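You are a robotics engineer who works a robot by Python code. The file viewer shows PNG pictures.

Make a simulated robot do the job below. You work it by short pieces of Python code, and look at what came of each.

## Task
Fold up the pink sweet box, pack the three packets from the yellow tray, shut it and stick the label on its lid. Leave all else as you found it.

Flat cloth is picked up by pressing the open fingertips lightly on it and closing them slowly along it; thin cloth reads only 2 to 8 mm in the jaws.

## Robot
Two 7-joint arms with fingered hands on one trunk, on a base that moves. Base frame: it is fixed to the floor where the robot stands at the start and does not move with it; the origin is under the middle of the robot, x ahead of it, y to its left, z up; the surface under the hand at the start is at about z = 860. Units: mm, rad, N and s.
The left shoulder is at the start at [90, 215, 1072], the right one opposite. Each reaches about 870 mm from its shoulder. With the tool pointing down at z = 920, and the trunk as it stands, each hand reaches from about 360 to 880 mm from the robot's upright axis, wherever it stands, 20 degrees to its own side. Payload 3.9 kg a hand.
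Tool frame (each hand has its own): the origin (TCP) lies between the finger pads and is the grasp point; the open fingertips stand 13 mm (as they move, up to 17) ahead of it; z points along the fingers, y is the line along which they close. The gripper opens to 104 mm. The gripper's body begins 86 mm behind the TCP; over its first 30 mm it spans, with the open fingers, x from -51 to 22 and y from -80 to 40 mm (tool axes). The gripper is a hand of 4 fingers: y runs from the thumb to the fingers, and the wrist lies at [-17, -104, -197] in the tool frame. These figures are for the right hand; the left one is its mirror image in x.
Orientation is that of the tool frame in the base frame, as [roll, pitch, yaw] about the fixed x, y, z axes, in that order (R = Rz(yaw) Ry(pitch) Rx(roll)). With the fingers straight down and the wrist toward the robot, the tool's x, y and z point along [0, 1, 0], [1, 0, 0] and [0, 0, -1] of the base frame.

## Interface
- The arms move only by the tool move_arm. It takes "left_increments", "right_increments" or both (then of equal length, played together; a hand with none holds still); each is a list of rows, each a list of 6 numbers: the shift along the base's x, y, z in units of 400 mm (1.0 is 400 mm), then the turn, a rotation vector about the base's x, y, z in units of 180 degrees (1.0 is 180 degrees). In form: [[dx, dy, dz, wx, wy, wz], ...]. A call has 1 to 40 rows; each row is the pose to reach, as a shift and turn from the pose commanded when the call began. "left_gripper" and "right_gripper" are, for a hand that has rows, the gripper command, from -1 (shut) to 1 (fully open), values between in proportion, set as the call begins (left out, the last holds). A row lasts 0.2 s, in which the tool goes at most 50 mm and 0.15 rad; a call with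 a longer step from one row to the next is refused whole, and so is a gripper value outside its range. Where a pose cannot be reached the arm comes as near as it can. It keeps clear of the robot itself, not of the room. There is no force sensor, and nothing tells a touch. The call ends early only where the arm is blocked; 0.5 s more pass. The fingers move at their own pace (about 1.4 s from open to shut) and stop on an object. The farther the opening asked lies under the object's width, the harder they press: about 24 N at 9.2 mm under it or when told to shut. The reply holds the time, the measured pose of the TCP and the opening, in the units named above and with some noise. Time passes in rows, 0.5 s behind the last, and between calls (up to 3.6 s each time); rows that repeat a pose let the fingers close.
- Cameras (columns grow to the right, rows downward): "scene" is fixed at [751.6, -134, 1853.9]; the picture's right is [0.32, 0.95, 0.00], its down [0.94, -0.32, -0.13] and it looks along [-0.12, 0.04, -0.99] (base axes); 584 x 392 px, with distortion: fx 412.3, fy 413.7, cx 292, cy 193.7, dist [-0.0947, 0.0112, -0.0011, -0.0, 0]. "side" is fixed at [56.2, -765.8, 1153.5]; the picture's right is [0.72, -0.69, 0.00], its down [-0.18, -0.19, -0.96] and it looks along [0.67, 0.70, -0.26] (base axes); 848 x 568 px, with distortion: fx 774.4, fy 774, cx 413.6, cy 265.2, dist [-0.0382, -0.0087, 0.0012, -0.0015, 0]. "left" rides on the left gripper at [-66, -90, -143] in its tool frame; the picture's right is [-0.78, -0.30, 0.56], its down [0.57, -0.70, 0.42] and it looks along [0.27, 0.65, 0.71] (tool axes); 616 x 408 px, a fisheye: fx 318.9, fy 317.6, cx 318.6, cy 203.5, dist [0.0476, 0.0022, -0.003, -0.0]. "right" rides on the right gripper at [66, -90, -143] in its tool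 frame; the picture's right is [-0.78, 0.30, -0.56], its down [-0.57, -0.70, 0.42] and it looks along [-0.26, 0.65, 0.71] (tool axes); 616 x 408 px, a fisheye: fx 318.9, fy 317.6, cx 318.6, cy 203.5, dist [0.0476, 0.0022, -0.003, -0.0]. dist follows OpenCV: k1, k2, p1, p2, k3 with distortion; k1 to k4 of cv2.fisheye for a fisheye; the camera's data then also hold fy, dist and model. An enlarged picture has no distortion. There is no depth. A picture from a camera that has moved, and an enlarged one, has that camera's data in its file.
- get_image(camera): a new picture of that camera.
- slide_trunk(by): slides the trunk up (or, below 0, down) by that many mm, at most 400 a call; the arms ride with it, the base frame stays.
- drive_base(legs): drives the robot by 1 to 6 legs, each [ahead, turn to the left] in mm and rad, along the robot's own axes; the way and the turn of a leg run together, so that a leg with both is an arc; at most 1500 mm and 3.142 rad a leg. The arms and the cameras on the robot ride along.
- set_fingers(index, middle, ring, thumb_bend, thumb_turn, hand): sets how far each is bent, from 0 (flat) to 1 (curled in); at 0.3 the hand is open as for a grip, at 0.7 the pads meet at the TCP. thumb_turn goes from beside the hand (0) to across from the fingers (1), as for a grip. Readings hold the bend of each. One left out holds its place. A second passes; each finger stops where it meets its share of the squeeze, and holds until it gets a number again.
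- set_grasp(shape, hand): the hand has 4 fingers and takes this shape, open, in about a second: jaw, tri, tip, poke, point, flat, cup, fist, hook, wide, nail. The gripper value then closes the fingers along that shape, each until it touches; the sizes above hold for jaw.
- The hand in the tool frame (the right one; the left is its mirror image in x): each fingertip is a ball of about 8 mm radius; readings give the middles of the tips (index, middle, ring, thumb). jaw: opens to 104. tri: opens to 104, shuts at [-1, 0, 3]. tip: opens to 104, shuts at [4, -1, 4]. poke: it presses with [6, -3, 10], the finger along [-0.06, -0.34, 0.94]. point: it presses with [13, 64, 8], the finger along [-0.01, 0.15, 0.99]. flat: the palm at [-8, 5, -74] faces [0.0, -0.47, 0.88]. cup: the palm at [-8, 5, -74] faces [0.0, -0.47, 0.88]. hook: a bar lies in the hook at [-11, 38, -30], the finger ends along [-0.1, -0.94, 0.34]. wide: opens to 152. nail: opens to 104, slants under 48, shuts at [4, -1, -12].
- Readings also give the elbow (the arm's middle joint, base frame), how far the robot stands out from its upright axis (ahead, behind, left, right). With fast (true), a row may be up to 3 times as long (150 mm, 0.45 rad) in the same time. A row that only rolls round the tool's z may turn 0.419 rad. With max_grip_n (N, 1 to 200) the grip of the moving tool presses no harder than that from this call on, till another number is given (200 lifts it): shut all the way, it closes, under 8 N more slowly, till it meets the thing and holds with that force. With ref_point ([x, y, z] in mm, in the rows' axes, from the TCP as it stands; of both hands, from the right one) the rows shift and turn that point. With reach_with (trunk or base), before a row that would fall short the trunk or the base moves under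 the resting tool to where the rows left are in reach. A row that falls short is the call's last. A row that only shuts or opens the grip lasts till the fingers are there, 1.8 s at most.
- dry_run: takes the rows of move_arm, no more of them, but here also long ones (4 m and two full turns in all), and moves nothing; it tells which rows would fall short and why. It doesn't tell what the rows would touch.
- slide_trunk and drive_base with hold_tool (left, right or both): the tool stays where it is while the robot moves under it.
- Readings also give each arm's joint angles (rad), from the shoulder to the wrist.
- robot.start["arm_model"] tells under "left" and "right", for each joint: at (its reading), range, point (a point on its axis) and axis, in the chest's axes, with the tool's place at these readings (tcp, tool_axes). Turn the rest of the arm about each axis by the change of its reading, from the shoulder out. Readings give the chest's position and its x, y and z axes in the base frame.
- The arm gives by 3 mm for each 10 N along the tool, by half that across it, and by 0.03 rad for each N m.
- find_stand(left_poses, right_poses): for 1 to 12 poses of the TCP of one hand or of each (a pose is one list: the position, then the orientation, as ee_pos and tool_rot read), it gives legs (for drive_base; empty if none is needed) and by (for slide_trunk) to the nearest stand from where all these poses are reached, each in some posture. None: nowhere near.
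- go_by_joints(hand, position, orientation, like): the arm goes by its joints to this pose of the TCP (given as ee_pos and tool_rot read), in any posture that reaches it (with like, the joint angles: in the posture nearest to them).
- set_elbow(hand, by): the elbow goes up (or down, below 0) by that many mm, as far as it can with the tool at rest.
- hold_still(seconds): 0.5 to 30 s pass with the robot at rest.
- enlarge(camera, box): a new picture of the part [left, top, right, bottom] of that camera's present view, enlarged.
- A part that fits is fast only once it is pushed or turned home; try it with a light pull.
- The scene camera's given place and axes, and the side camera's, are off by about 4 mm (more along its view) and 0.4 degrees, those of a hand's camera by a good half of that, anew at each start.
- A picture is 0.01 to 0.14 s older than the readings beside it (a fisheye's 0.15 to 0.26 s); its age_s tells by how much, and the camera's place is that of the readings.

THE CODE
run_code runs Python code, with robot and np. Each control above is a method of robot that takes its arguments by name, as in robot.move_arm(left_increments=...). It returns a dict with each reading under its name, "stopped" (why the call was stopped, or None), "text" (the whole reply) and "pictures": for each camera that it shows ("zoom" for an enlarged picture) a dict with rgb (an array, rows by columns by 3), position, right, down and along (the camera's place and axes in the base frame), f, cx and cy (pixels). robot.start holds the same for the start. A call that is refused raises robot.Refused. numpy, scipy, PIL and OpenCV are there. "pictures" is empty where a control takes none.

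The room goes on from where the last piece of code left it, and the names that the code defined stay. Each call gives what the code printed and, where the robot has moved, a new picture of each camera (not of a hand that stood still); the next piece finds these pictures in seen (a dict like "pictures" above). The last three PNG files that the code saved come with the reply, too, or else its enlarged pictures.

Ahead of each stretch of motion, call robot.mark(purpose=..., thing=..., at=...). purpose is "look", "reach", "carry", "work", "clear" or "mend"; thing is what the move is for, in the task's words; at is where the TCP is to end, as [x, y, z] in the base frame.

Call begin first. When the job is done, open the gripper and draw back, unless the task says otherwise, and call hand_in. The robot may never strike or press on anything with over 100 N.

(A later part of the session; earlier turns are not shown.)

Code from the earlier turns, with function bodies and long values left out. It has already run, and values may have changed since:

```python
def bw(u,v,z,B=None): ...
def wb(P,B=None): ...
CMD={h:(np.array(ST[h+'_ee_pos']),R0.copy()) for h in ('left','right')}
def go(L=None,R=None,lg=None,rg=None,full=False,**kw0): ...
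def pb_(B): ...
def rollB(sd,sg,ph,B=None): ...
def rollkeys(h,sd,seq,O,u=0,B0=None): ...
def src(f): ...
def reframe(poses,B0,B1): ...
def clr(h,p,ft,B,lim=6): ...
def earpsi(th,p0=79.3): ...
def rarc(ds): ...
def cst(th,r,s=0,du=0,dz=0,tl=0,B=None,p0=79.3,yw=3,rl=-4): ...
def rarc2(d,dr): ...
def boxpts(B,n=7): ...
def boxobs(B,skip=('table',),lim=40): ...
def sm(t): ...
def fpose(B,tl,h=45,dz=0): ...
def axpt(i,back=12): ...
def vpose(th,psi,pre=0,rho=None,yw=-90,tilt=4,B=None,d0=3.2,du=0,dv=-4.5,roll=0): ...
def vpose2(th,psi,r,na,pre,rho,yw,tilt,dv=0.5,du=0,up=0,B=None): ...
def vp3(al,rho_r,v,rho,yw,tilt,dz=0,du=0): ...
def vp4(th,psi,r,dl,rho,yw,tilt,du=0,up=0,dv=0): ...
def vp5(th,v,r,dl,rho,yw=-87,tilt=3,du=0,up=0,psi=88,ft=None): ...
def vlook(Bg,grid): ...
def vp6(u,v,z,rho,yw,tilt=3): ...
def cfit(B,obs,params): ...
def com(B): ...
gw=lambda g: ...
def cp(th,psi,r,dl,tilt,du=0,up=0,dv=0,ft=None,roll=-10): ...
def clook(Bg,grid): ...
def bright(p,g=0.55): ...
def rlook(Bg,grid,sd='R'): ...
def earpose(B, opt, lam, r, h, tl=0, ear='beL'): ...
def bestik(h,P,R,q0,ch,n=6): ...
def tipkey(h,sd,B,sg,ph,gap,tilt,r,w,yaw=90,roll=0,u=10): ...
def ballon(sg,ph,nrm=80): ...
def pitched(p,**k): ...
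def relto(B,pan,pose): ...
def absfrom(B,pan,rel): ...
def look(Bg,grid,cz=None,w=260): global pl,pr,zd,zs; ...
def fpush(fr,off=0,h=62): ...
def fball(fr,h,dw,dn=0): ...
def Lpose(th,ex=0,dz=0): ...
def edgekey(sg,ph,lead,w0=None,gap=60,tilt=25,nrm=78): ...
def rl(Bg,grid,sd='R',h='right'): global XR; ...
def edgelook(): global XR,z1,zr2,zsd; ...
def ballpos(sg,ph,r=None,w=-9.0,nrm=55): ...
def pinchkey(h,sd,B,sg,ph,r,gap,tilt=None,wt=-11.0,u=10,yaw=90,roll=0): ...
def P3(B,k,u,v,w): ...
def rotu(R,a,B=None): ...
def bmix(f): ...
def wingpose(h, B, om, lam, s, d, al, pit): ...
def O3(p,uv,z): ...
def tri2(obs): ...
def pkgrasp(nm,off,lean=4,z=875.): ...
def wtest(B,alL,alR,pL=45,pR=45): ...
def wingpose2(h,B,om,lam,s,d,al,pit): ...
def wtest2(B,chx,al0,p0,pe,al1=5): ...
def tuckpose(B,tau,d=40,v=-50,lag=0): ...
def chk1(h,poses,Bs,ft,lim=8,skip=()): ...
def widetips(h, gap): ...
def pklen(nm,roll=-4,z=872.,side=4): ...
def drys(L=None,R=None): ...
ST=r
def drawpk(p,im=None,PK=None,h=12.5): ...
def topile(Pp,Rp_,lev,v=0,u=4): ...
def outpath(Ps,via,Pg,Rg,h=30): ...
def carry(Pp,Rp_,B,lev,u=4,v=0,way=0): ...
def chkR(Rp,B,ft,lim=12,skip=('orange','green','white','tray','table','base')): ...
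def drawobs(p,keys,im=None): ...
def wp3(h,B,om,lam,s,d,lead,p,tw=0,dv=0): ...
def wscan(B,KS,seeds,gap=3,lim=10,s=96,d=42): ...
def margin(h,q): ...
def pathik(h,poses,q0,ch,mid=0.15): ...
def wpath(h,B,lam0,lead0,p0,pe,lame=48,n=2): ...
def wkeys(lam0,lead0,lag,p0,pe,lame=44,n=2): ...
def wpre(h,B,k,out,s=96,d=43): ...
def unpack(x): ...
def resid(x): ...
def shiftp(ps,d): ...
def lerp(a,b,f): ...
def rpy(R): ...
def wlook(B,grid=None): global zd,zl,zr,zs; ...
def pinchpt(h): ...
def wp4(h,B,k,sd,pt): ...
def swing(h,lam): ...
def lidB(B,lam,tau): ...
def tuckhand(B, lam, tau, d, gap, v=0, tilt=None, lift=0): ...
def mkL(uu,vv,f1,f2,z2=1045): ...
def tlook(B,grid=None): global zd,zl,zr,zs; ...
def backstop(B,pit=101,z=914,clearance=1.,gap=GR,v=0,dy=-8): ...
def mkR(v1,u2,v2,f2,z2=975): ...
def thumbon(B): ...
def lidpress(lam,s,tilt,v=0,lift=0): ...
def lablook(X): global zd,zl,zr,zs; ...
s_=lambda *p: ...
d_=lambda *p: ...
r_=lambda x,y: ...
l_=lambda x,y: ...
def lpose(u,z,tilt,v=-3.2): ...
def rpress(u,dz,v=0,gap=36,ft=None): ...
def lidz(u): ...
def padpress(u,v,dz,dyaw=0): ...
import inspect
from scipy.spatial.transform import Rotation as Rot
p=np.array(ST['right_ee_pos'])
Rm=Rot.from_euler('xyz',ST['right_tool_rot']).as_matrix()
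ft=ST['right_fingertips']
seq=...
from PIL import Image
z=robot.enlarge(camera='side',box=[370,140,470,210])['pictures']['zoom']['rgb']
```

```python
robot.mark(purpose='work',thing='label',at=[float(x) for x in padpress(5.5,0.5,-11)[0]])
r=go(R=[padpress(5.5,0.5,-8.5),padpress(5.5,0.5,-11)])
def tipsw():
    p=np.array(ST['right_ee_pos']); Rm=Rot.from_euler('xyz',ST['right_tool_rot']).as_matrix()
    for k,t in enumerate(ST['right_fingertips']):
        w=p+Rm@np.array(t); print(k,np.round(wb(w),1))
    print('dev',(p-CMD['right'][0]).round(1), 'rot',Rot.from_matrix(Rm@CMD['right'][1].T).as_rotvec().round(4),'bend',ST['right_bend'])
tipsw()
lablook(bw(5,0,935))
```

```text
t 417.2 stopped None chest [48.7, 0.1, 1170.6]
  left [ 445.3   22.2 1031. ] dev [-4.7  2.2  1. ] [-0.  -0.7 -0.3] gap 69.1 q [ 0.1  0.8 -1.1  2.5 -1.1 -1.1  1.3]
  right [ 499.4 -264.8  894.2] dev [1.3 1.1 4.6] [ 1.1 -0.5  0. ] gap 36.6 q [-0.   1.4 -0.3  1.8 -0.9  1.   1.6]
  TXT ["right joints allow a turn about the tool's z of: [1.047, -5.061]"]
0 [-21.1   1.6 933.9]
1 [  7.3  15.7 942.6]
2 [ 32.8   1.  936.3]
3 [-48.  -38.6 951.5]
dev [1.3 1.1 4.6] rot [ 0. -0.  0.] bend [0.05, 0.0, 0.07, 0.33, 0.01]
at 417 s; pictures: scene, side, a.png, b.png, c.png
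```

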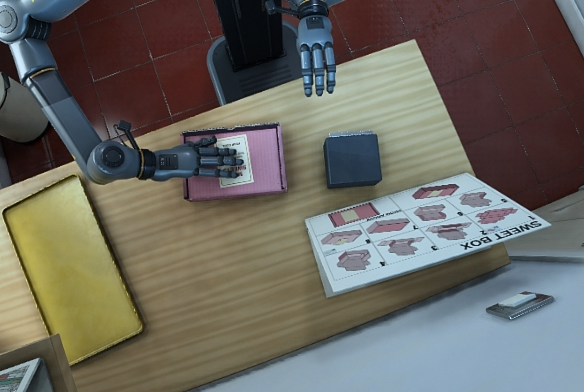

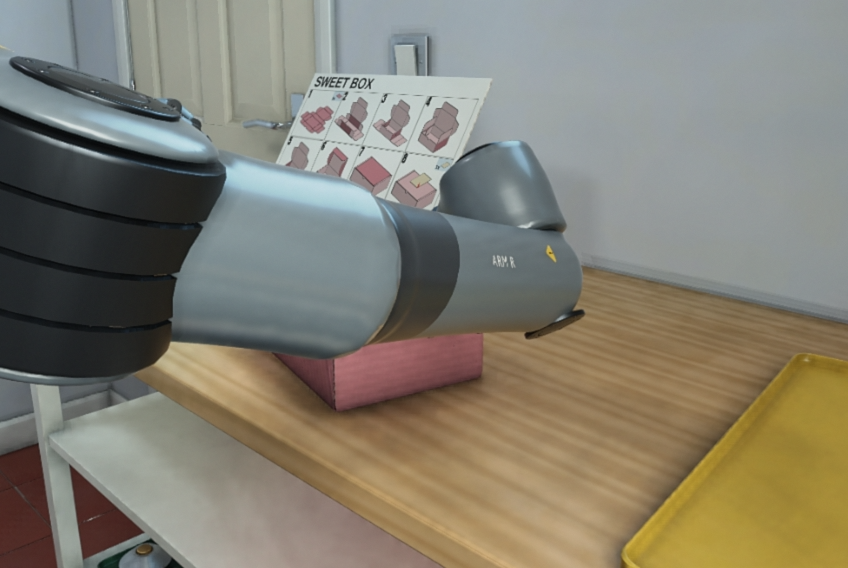

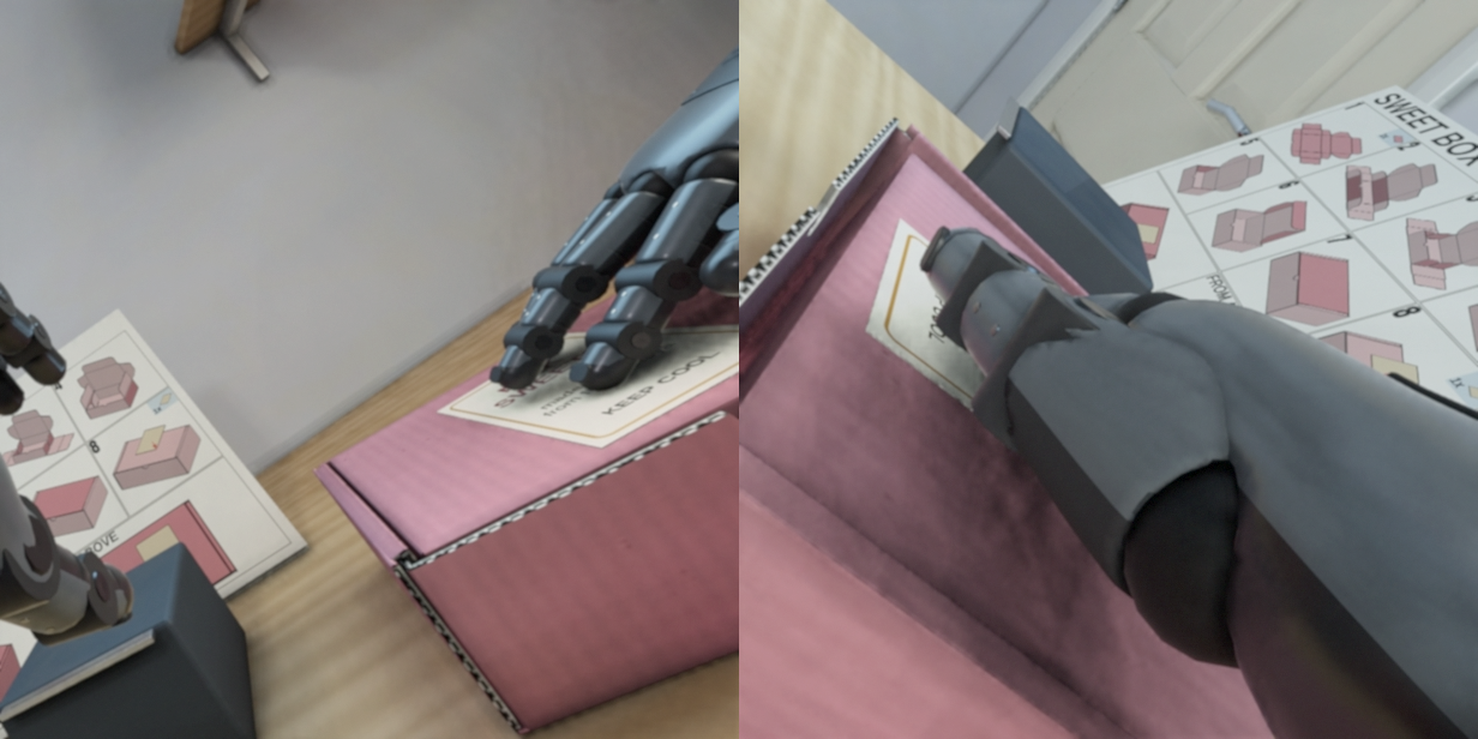

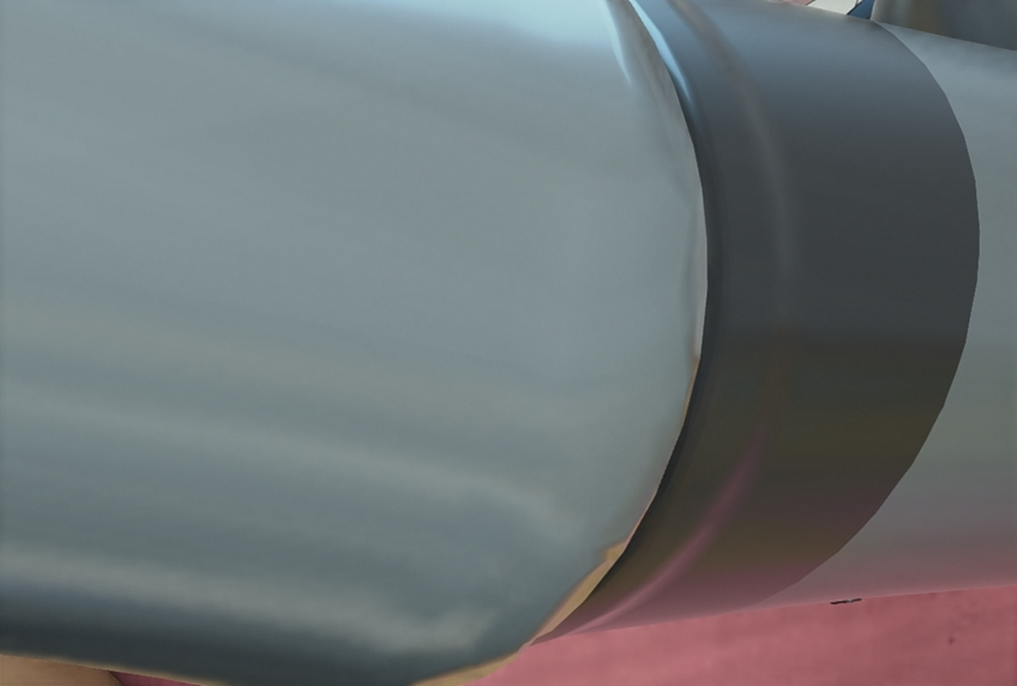

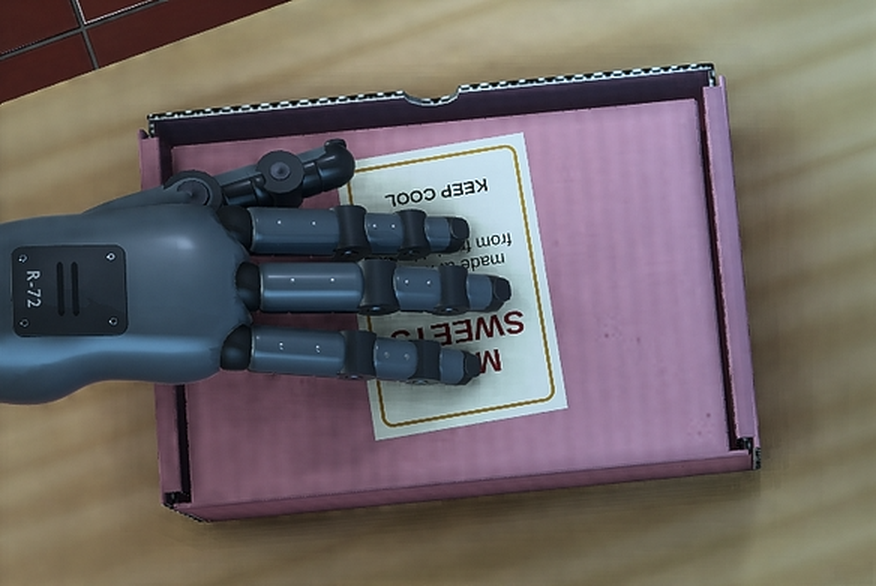

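```python
robot.mark(purpose='work',thing='label',at=[float(x) for x in padpress(-18,-18,-10)[0]])
r=go(R=[padpress(5.5,0.5,-2),padpress(3,-1,5),padpress(-10,-12,7),padpress(-18,-18,3),padpress(-18,-18,-4),padpress(-18,-18,-10)])
tipsw()
lablook(bw(5,0,935))
```

```text
t 418.9 stopped None chest [49.1, 0.1, 1170.6]
  left [ 445.7   22.3 1030.9] dev [-4.3  2.3  0.9] [-0.  -0.7 -0.3] gap 69.1 q [ 0.1  0.8 -1.1  2.5 -1.1 -1.1  1.3]
  right [ 472.1 -278.6  893.4] dev [ 1.2 -0.2  3.4] [ 0.8 -0.3  0. ] gap 36.6 q [-0.2  1.4 -0.2  1.8 -0.8  1.   1.6]
  TXT ["right joints allow a turn about the tool's z of: [1.047, -5.061]"]
0 [-43.8 -18.  931.8]
1 [-15.8  -3.9 941.2]
2 [  9.6 -18.6 935. ]
3 [-71.2 -58.1 950.5]
dev [ 1.2 -0.2  3.4] rot [ 0. -0.  0.] bend [0.06, 0.0, 0.07, 0.33, 0.01]
at 419 s; pictures: scene, right, side, a.png, b.png, c.png
```

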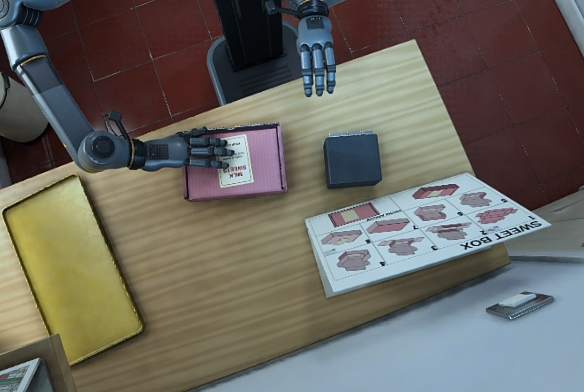

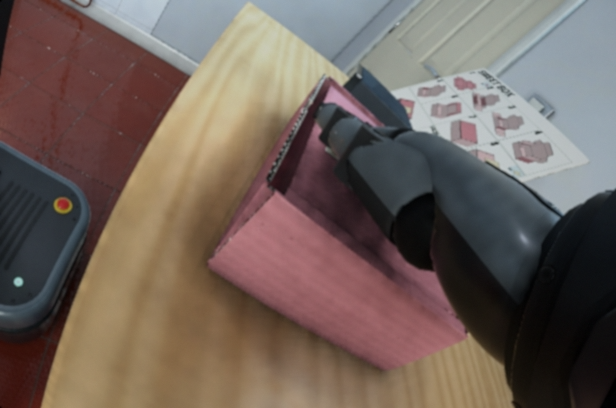

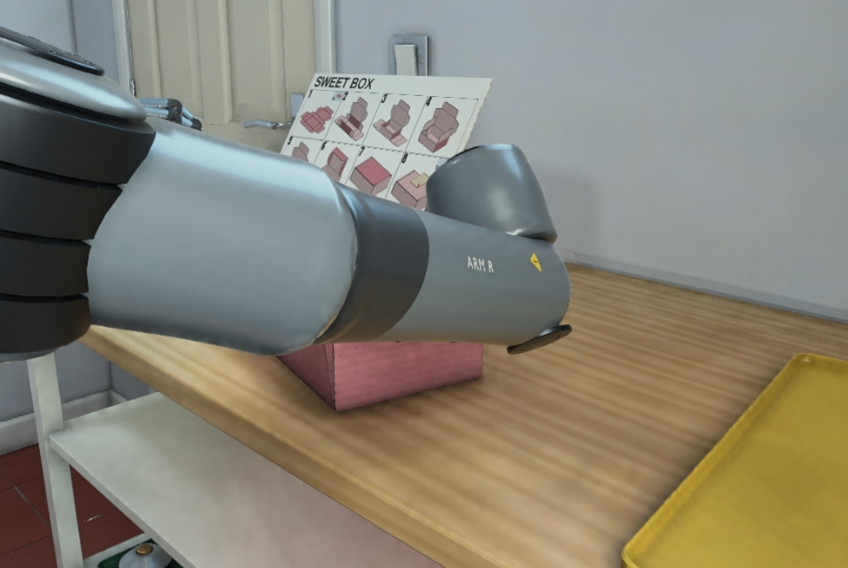

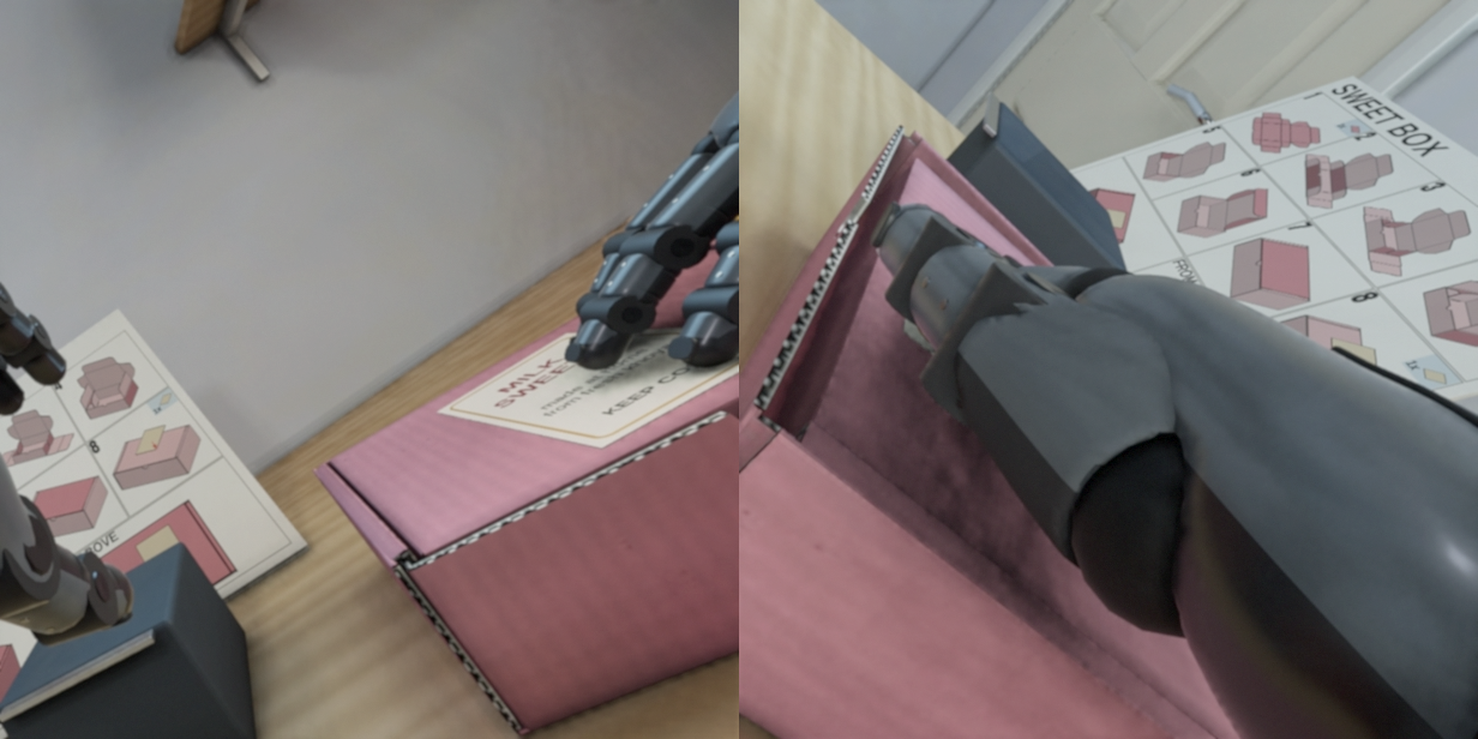

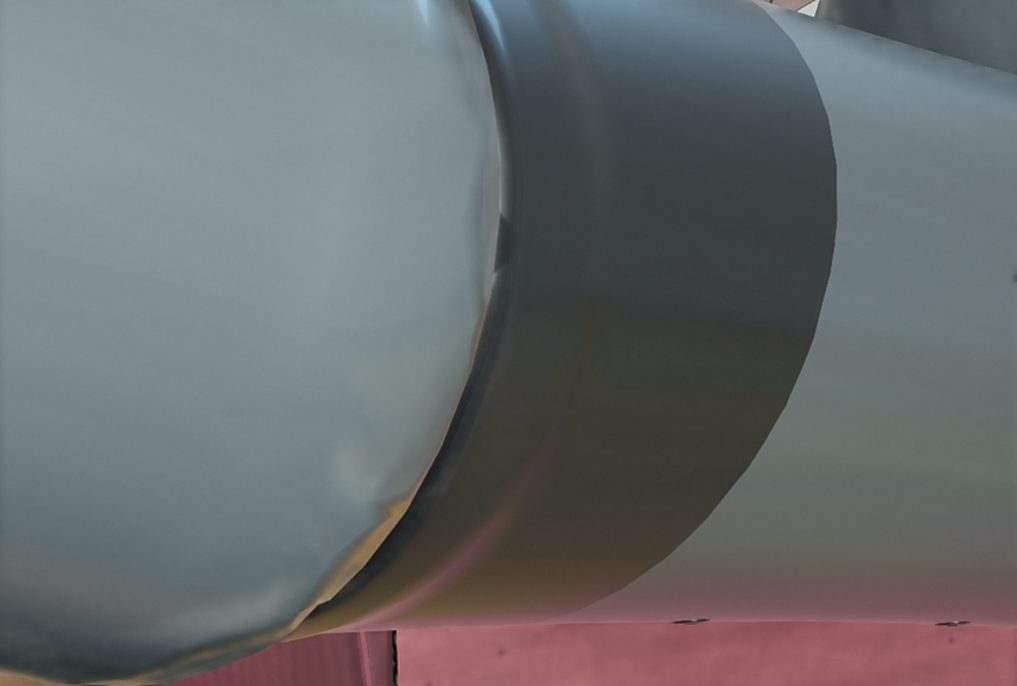

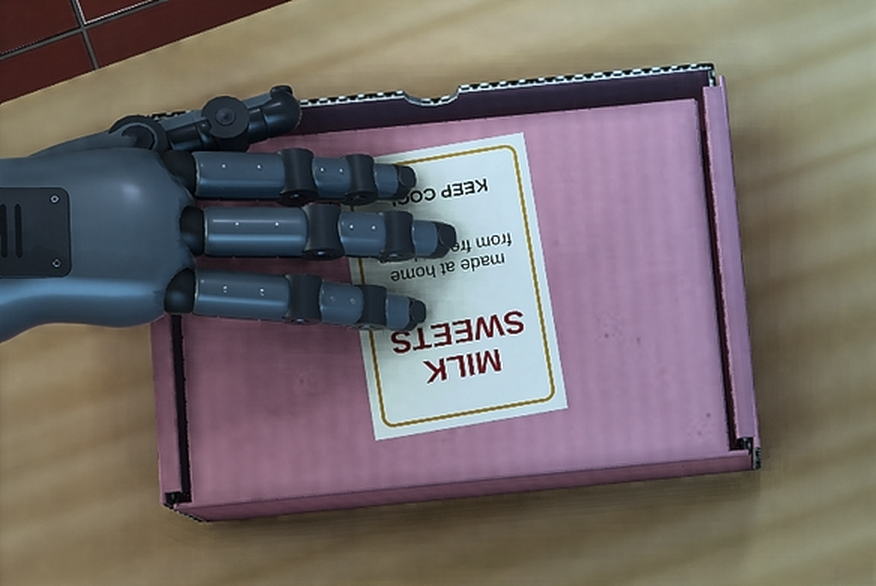

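```python
def hop(a,b,dz=-10):
    m=((a[0]+b[0])/2,(a[1]+b[1])/2)
    return [padpress(a[0],a[1],-2),padpress(a[0]*.9+b[0]*.1,a[1]*.9+b[1]*.1,5),padpress(m[0],m[1],8),padpress(b[0],b[1],4),padpress(b[0],b[1],-4),padpress(b[0],b[1],dz)]
robot.mark(purpose='work',thing='label',at=[float(x) for x in padpress(17,-14,-10)[0]])
r=go(R=hop((-18,-18),(17,-14)))
tipsw()
robot.mark(purpose='work',thing='label',at=[float(x) for x in padpress(14,23,-10)[0]])
r=go(R=hop((17,-14),(14,23)))
tipsw()
robot.mark(purpose='work',thing='label',at=[float(x) for x in padpress(-19,20,-10)[0]])
r=go(R=hop((14,23),(-19,20)))
tipsw()
lablook(bw(5,0,935))
```

```text
t 420.6 stopped None chest [49.2, 0.0, 1170.6]
  left [ 445.8   22.2 1030.9] dev [-4.2  2.2  0.9] [-0.1 -0.6 -0.3] gap 69.1 q [ 0.1  0.8 -1.1  2.5 -1.1 -1.1  1.3]
  right [ 506.7 -281.6  892.5] dev [0.8 1.1 1.7] [ 0.8 -0.3 -0.1] gap 35.8 q [-0.   1.4 -0.3  1.7 -0.8  1.   1.6]
  TXT ["right joints allow a turn about the tool's z of: [3.316, -4.887]"]
0 [ -9.6 -11.7 934.8]
1 [ 18.7   1.3 940.3]
2 [ 43.8 -12.1 935.8]
3 [-36.8 -52.8 949.6]
dev [0.8 1.1 1.7] rot [ 0. -0. -0.] bend [0.06, 0.0, 0.06, 0.33, 0.01]
t 422.3 stopped None chest [49.0, 0.0, 1170.6]
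  left [ 445.7   22.1 1031. ] dev [-4.3  2.1  1. ] [ 0.  -0.6 -0.3] gap 69.1 q [ 0.1  0.8 -1.1  2.5 -1.1 -1.1  1.3]
  right [ 513.8 -244.7  894.2] dev [2.1 1.3 3.5] [ 0.9 -0.4  0.2] gap 36.6 q [ 0.1  1.3 -0.4  1.8 -0.9  1.   1.7]
  TXT ["right joints allow a turn about the tool's z of: [0.873, -5.061]"]
0 [-11.9  24.8 934.7]
1 [ 16.4  38.8 942.3]
2 [ 41.8  25.1 936.7]
3 [-38.9 -15.6 951.3]
dev [2.1 1.3 3.5] rot [ 0. -0.  0.] bend [0.06, 0.0, 0.06, 0.33, 0.01]
t 424.0 stopped None chest [49.2, -0.5, 1175.1]
  left [ 445.5   22.1 1031.1] dev [-4.5  2.1  1.1] [ 0.  -0.6 -0.3] gap 69.1 q [ 0.1  0.8 -1.1  2.5 -1.1 -1.1  1.4]
  right [ 478.4 -241.9  893.8] dev [-0.5 -0.7  3.8] [ 0.8 -0.2  0.2] gap 36.7 q [-0.1  1.4 -0.3  1.9 -0.9  0.9  1.6]
  TXT ["right joints allow a turn about the tool's z of: [1.745, -5.061]"]
0 [-46.3  20.6 934.5]
1 [-18.6  33.3 941.6]
2 [  7.1  20.2 936.3]
3 [-73.8 -21.1 951. ]
dev [-0.5 -0.7  3.8] rot [ 0. -0.  0.] bend [0.05, 0.0, 0.06, 0.33, 0.01]
at 424 s; pictures: scene, right, side, a.png, b.png, c.png
```

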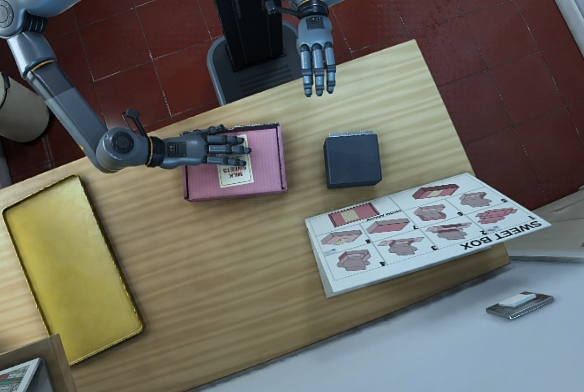

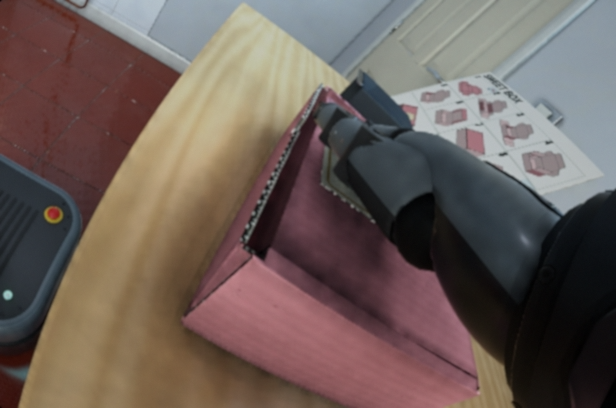

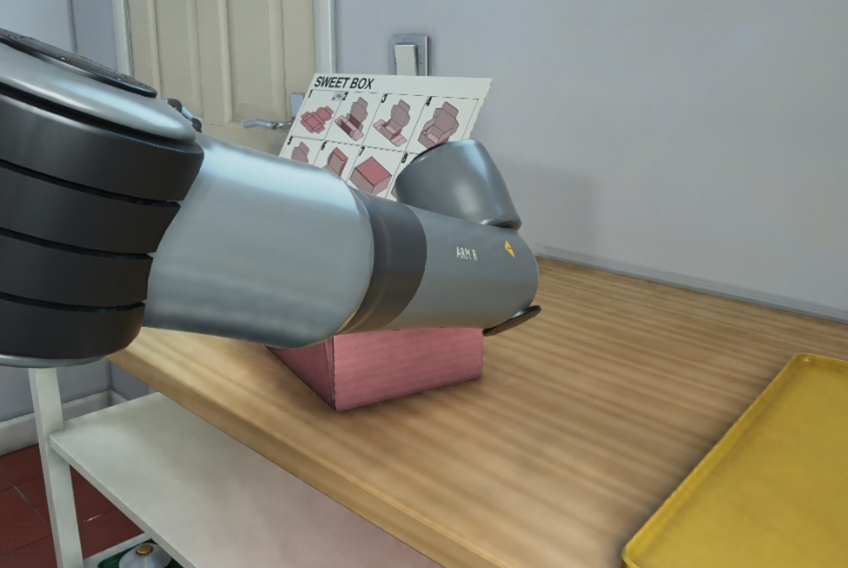

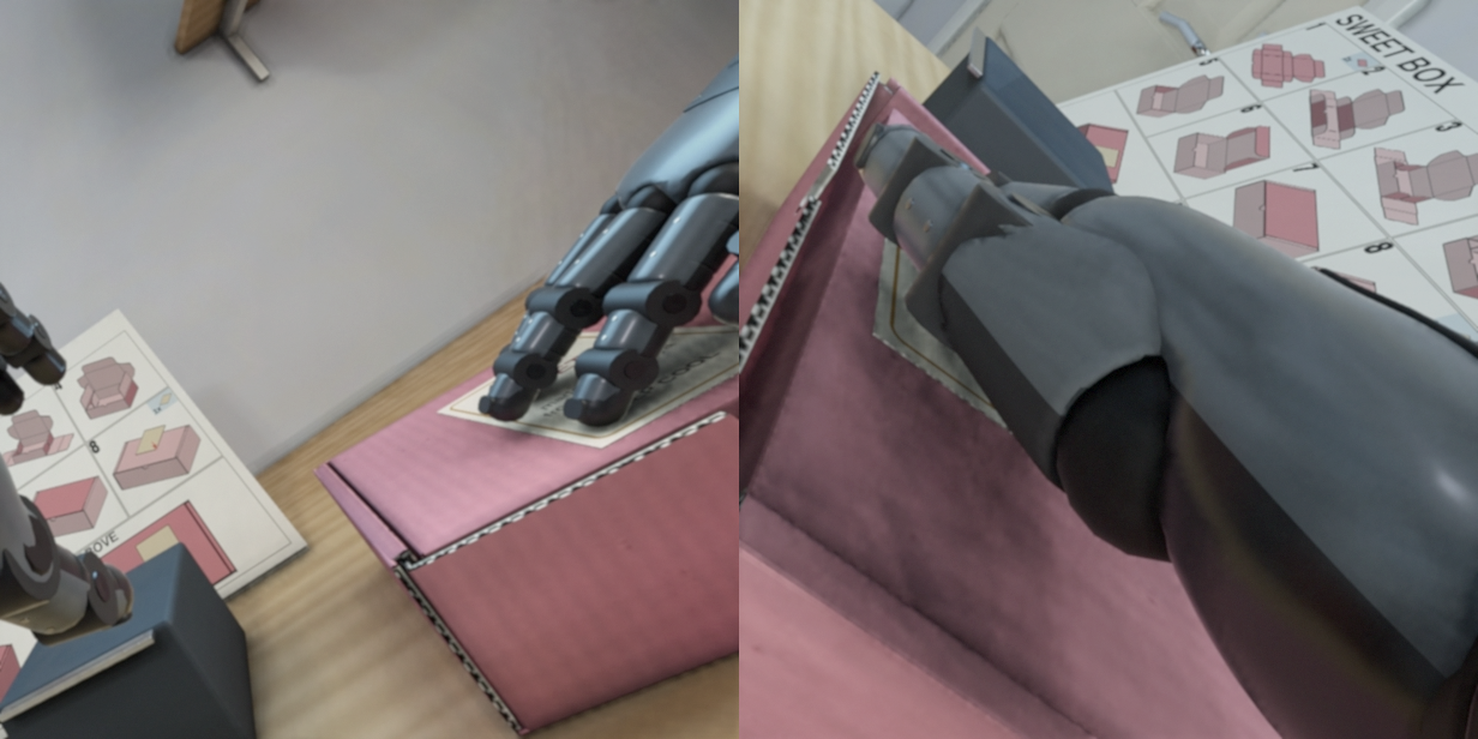

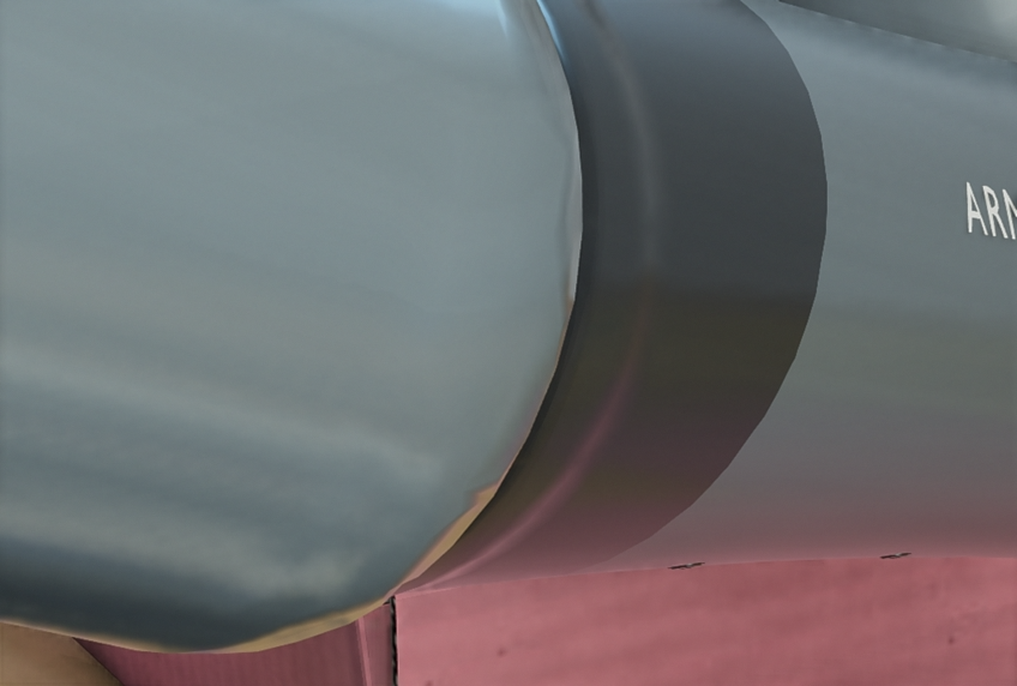

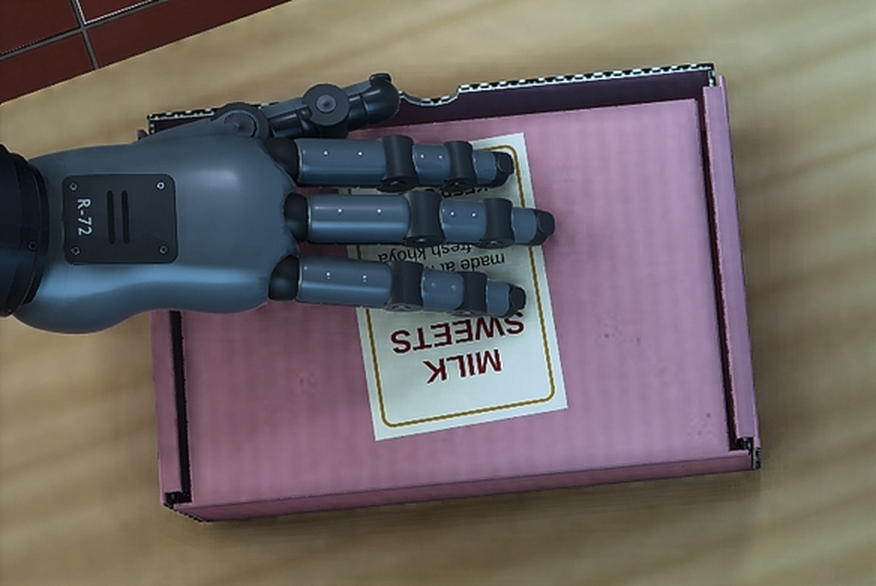

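```python
p0,R0=CMD['right']; 
pl,Rl=CMD['left']
Rp=[(p0+np.array(d,float),R0) for d in [(0,0,10),(0,0,30),(0,-5,60),(-2,-25,90),(-5,-55,110),(-8,-85,118),(-10,-105,120)]]
Lp=[(pl+np.array((0,30,25),float)*(i+1)/7,Rl) for i in range(7)]
print(drys(L=Lp,R=Rp))
```

```text
["left hand would fall short: row 2, 3, 4, 5, 6, 7 (row 2: the arm would meet the robot's body; short by 7.0 mm and 0.0 rad; the last pose is in reach w"]
at 424 s; pictures: scene, side
```

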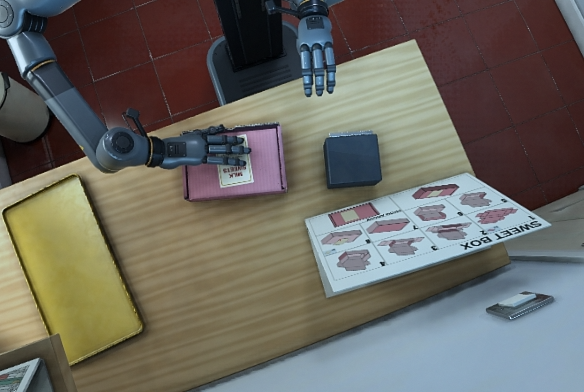

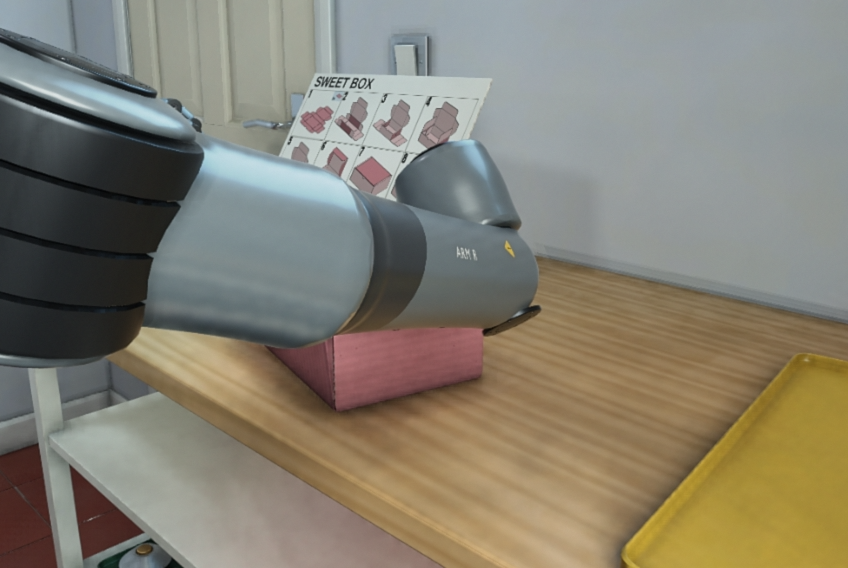

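```python
Lp=[(pl+np.array((12,0,0),float)*min(1,(i+1)/2),Rl) for i in range(7)]
print(drys(L=Lp,R=Rp))
print(drys(R=Rp))
```

```text
['every row is in reach']
['every row is in reach']
at 424 s; pictures: scene, side
```

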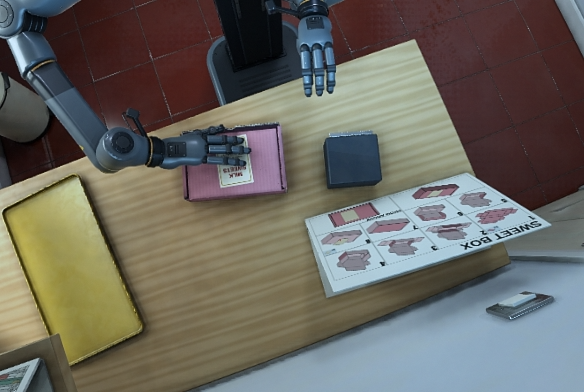

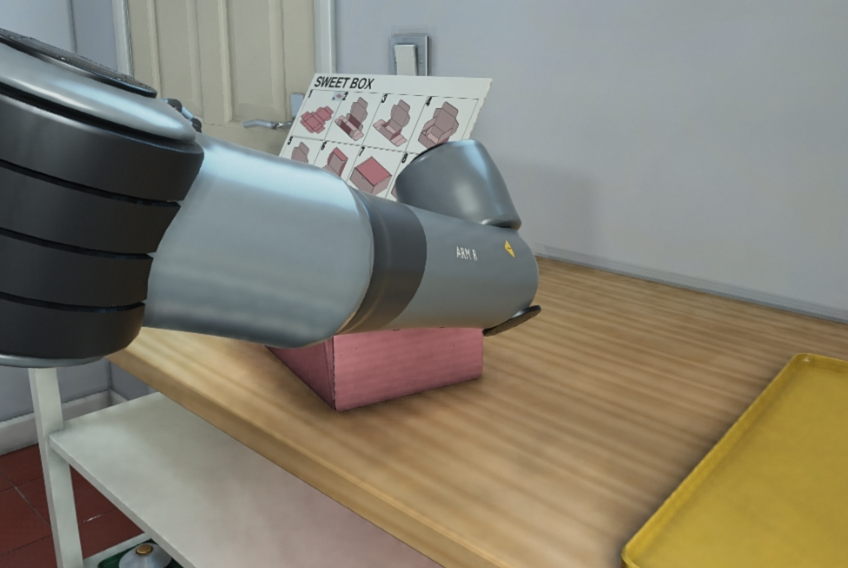

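```python
robot.mark(purpose='clear',thing='label',at=[float(x) for x in Rp[-1][0]])
r=go(L=Lp[:4],R=Rp[:4],lg=1)
r=go(R=Rp[4:],rg=1)
print(ST['right_shape'],ST['right_bend'],ST['left_finger_gap'],ST['right_finger_gap'])
lablook(bw(5,0,935))
```

```text
t 425.7 stopped None chest [49.2, -1.2, 1177.3]
  left [ 460.3   21.3 1032. ] dev [-1.7  1.3  2. ] [-0.  -0.5 -0.2] gap 150.6 q [ 0.1  0.8 -1.1  2.5 -1.1 -1.1  1.4]
  right [ 476.6 -267.1  978.9] dev [-0.3 -0.9 -1.1] [-0.  -0.   0.2] gap 36.7 q [-0.2  1.5  0.   1.9 -0.8  1.   1.7]
  TXT ["left joints allow a turn about the tool's z of: [0.175, -0.873]", "right joints allow a turn about the tool's z of: [0.873, -4.887]"]
t 426.8 stopped None chest [49.2, -1.2, 1177.3]
  left [ 460.5   21.4 1031.8] dev [-1.5  1.4  1.8] [-0.  -0.5 -0.2] gap 150.6 q [ 0.1  0.8 -1.1  2.5 -1.1 -1.1  1.4]
  right [ 469.7 -347.6 1009.6] dev [ 0.8 -1.4 -0.4] [ 0.  -0.2  0.1] gap 0.2 q [-0.4  1.5  0.3  1.7 -0.7  1.3  1.6]
  TXT ["right joints allow a turn about the tool's z of: [1.047, -4.538]"]
flat [0.03, 0.0, 0.0, 0.33, 0.01] 150.6 0.2
at 427 s; pictures: scene, right, left, side, a.png, b.png, c.png
```

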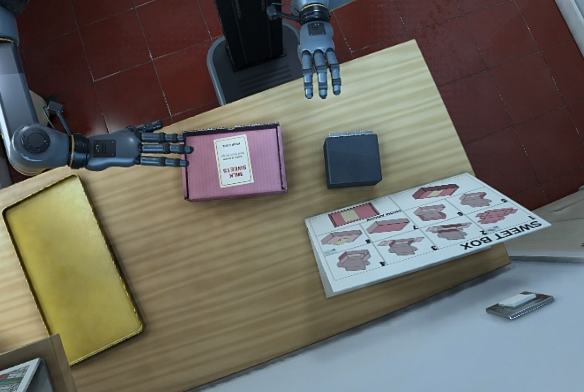

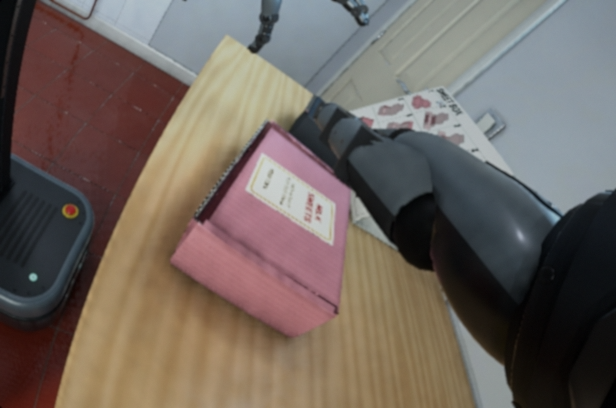

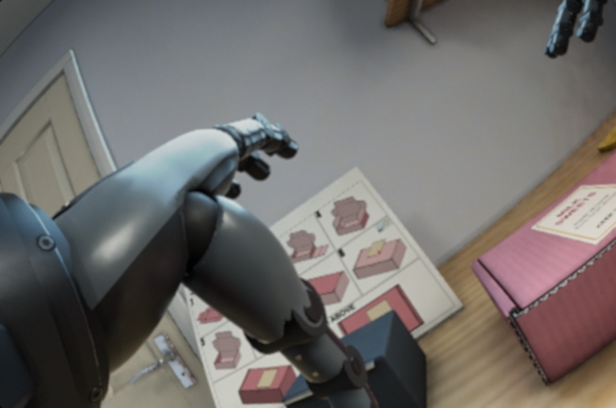

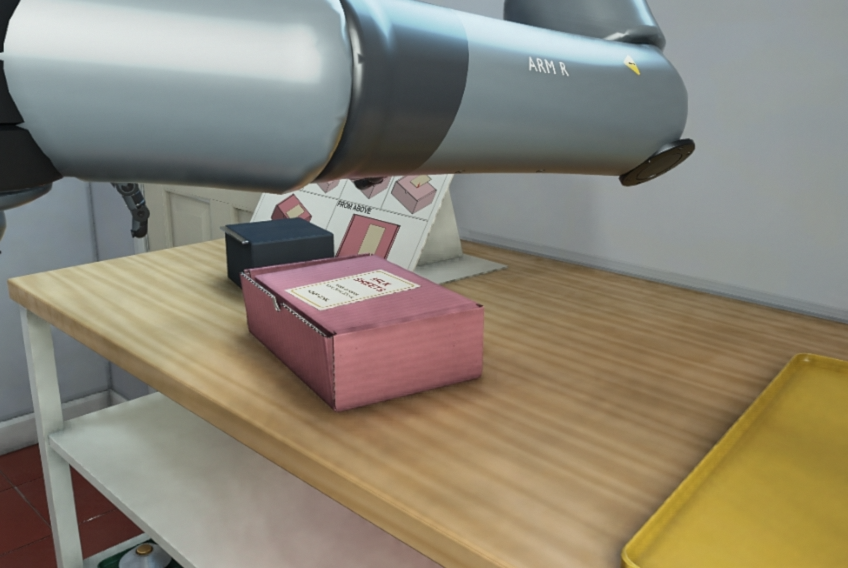

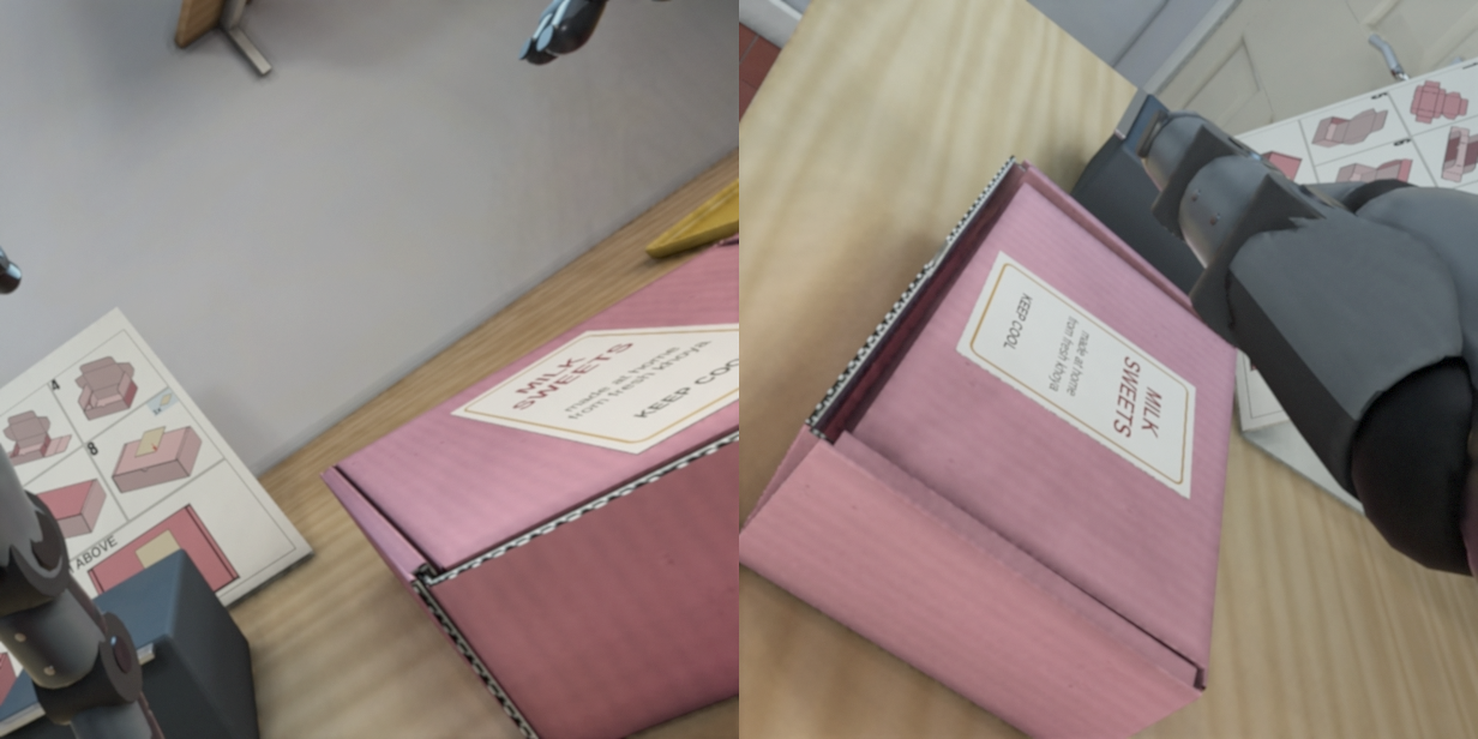

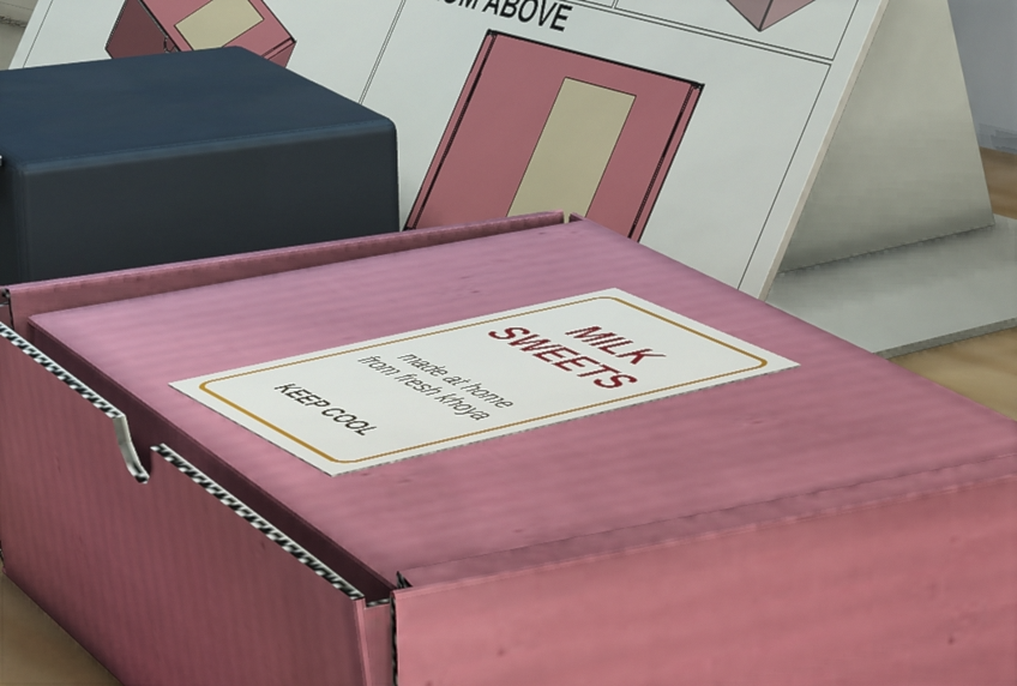

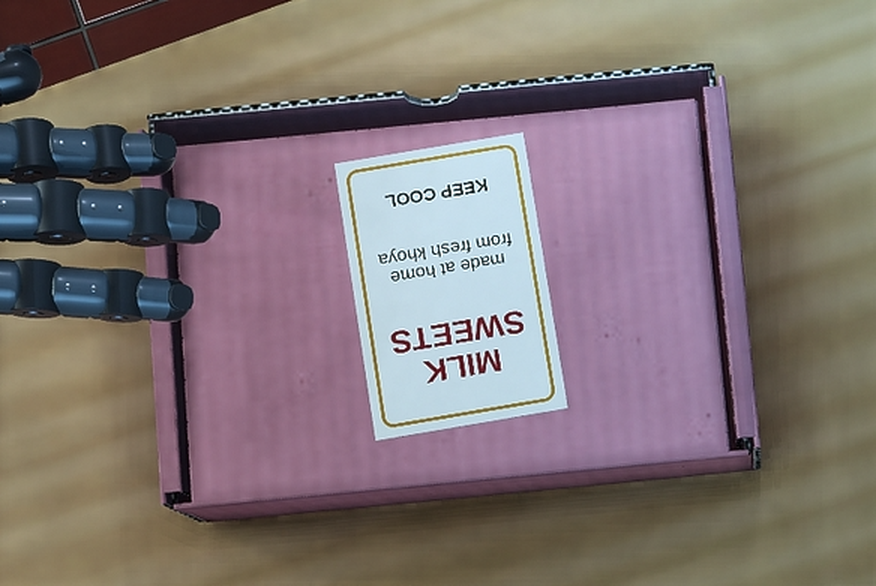

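```python
s0=robot.start['pictures']['scene']['rgb']; s1=robot.get_image(camera='scene')['pictures']['scene']['rgb']
d0=robot.start['pictures']['side']['rgb']; d1=robot.get_image(camera='side')['pictures']['side']['rgb']
bl=((s0.astype(float)+s1)/2).astype(np.uint8)
im=np.vstack([np.hstack([s0,s1]),np.hstack([bl,np.clip(np.abs(s0.astype(int)-s1)*3,0,255).astype(np.uint8)])])
Image.fromarray(im).resize((1752,1176),Image.LANCZOS).save('a.png')
Image.fromarray(np.hstack([d0,d1])).save('b.png')
z=robot.enlarge(camera='side',box=[225,235,505,423])['pictures']['zoom']['rgb']
Image.fromarray(z).save('c.png')
```

```text
at 427 s; pictures: a.png, b.png, c.png
```

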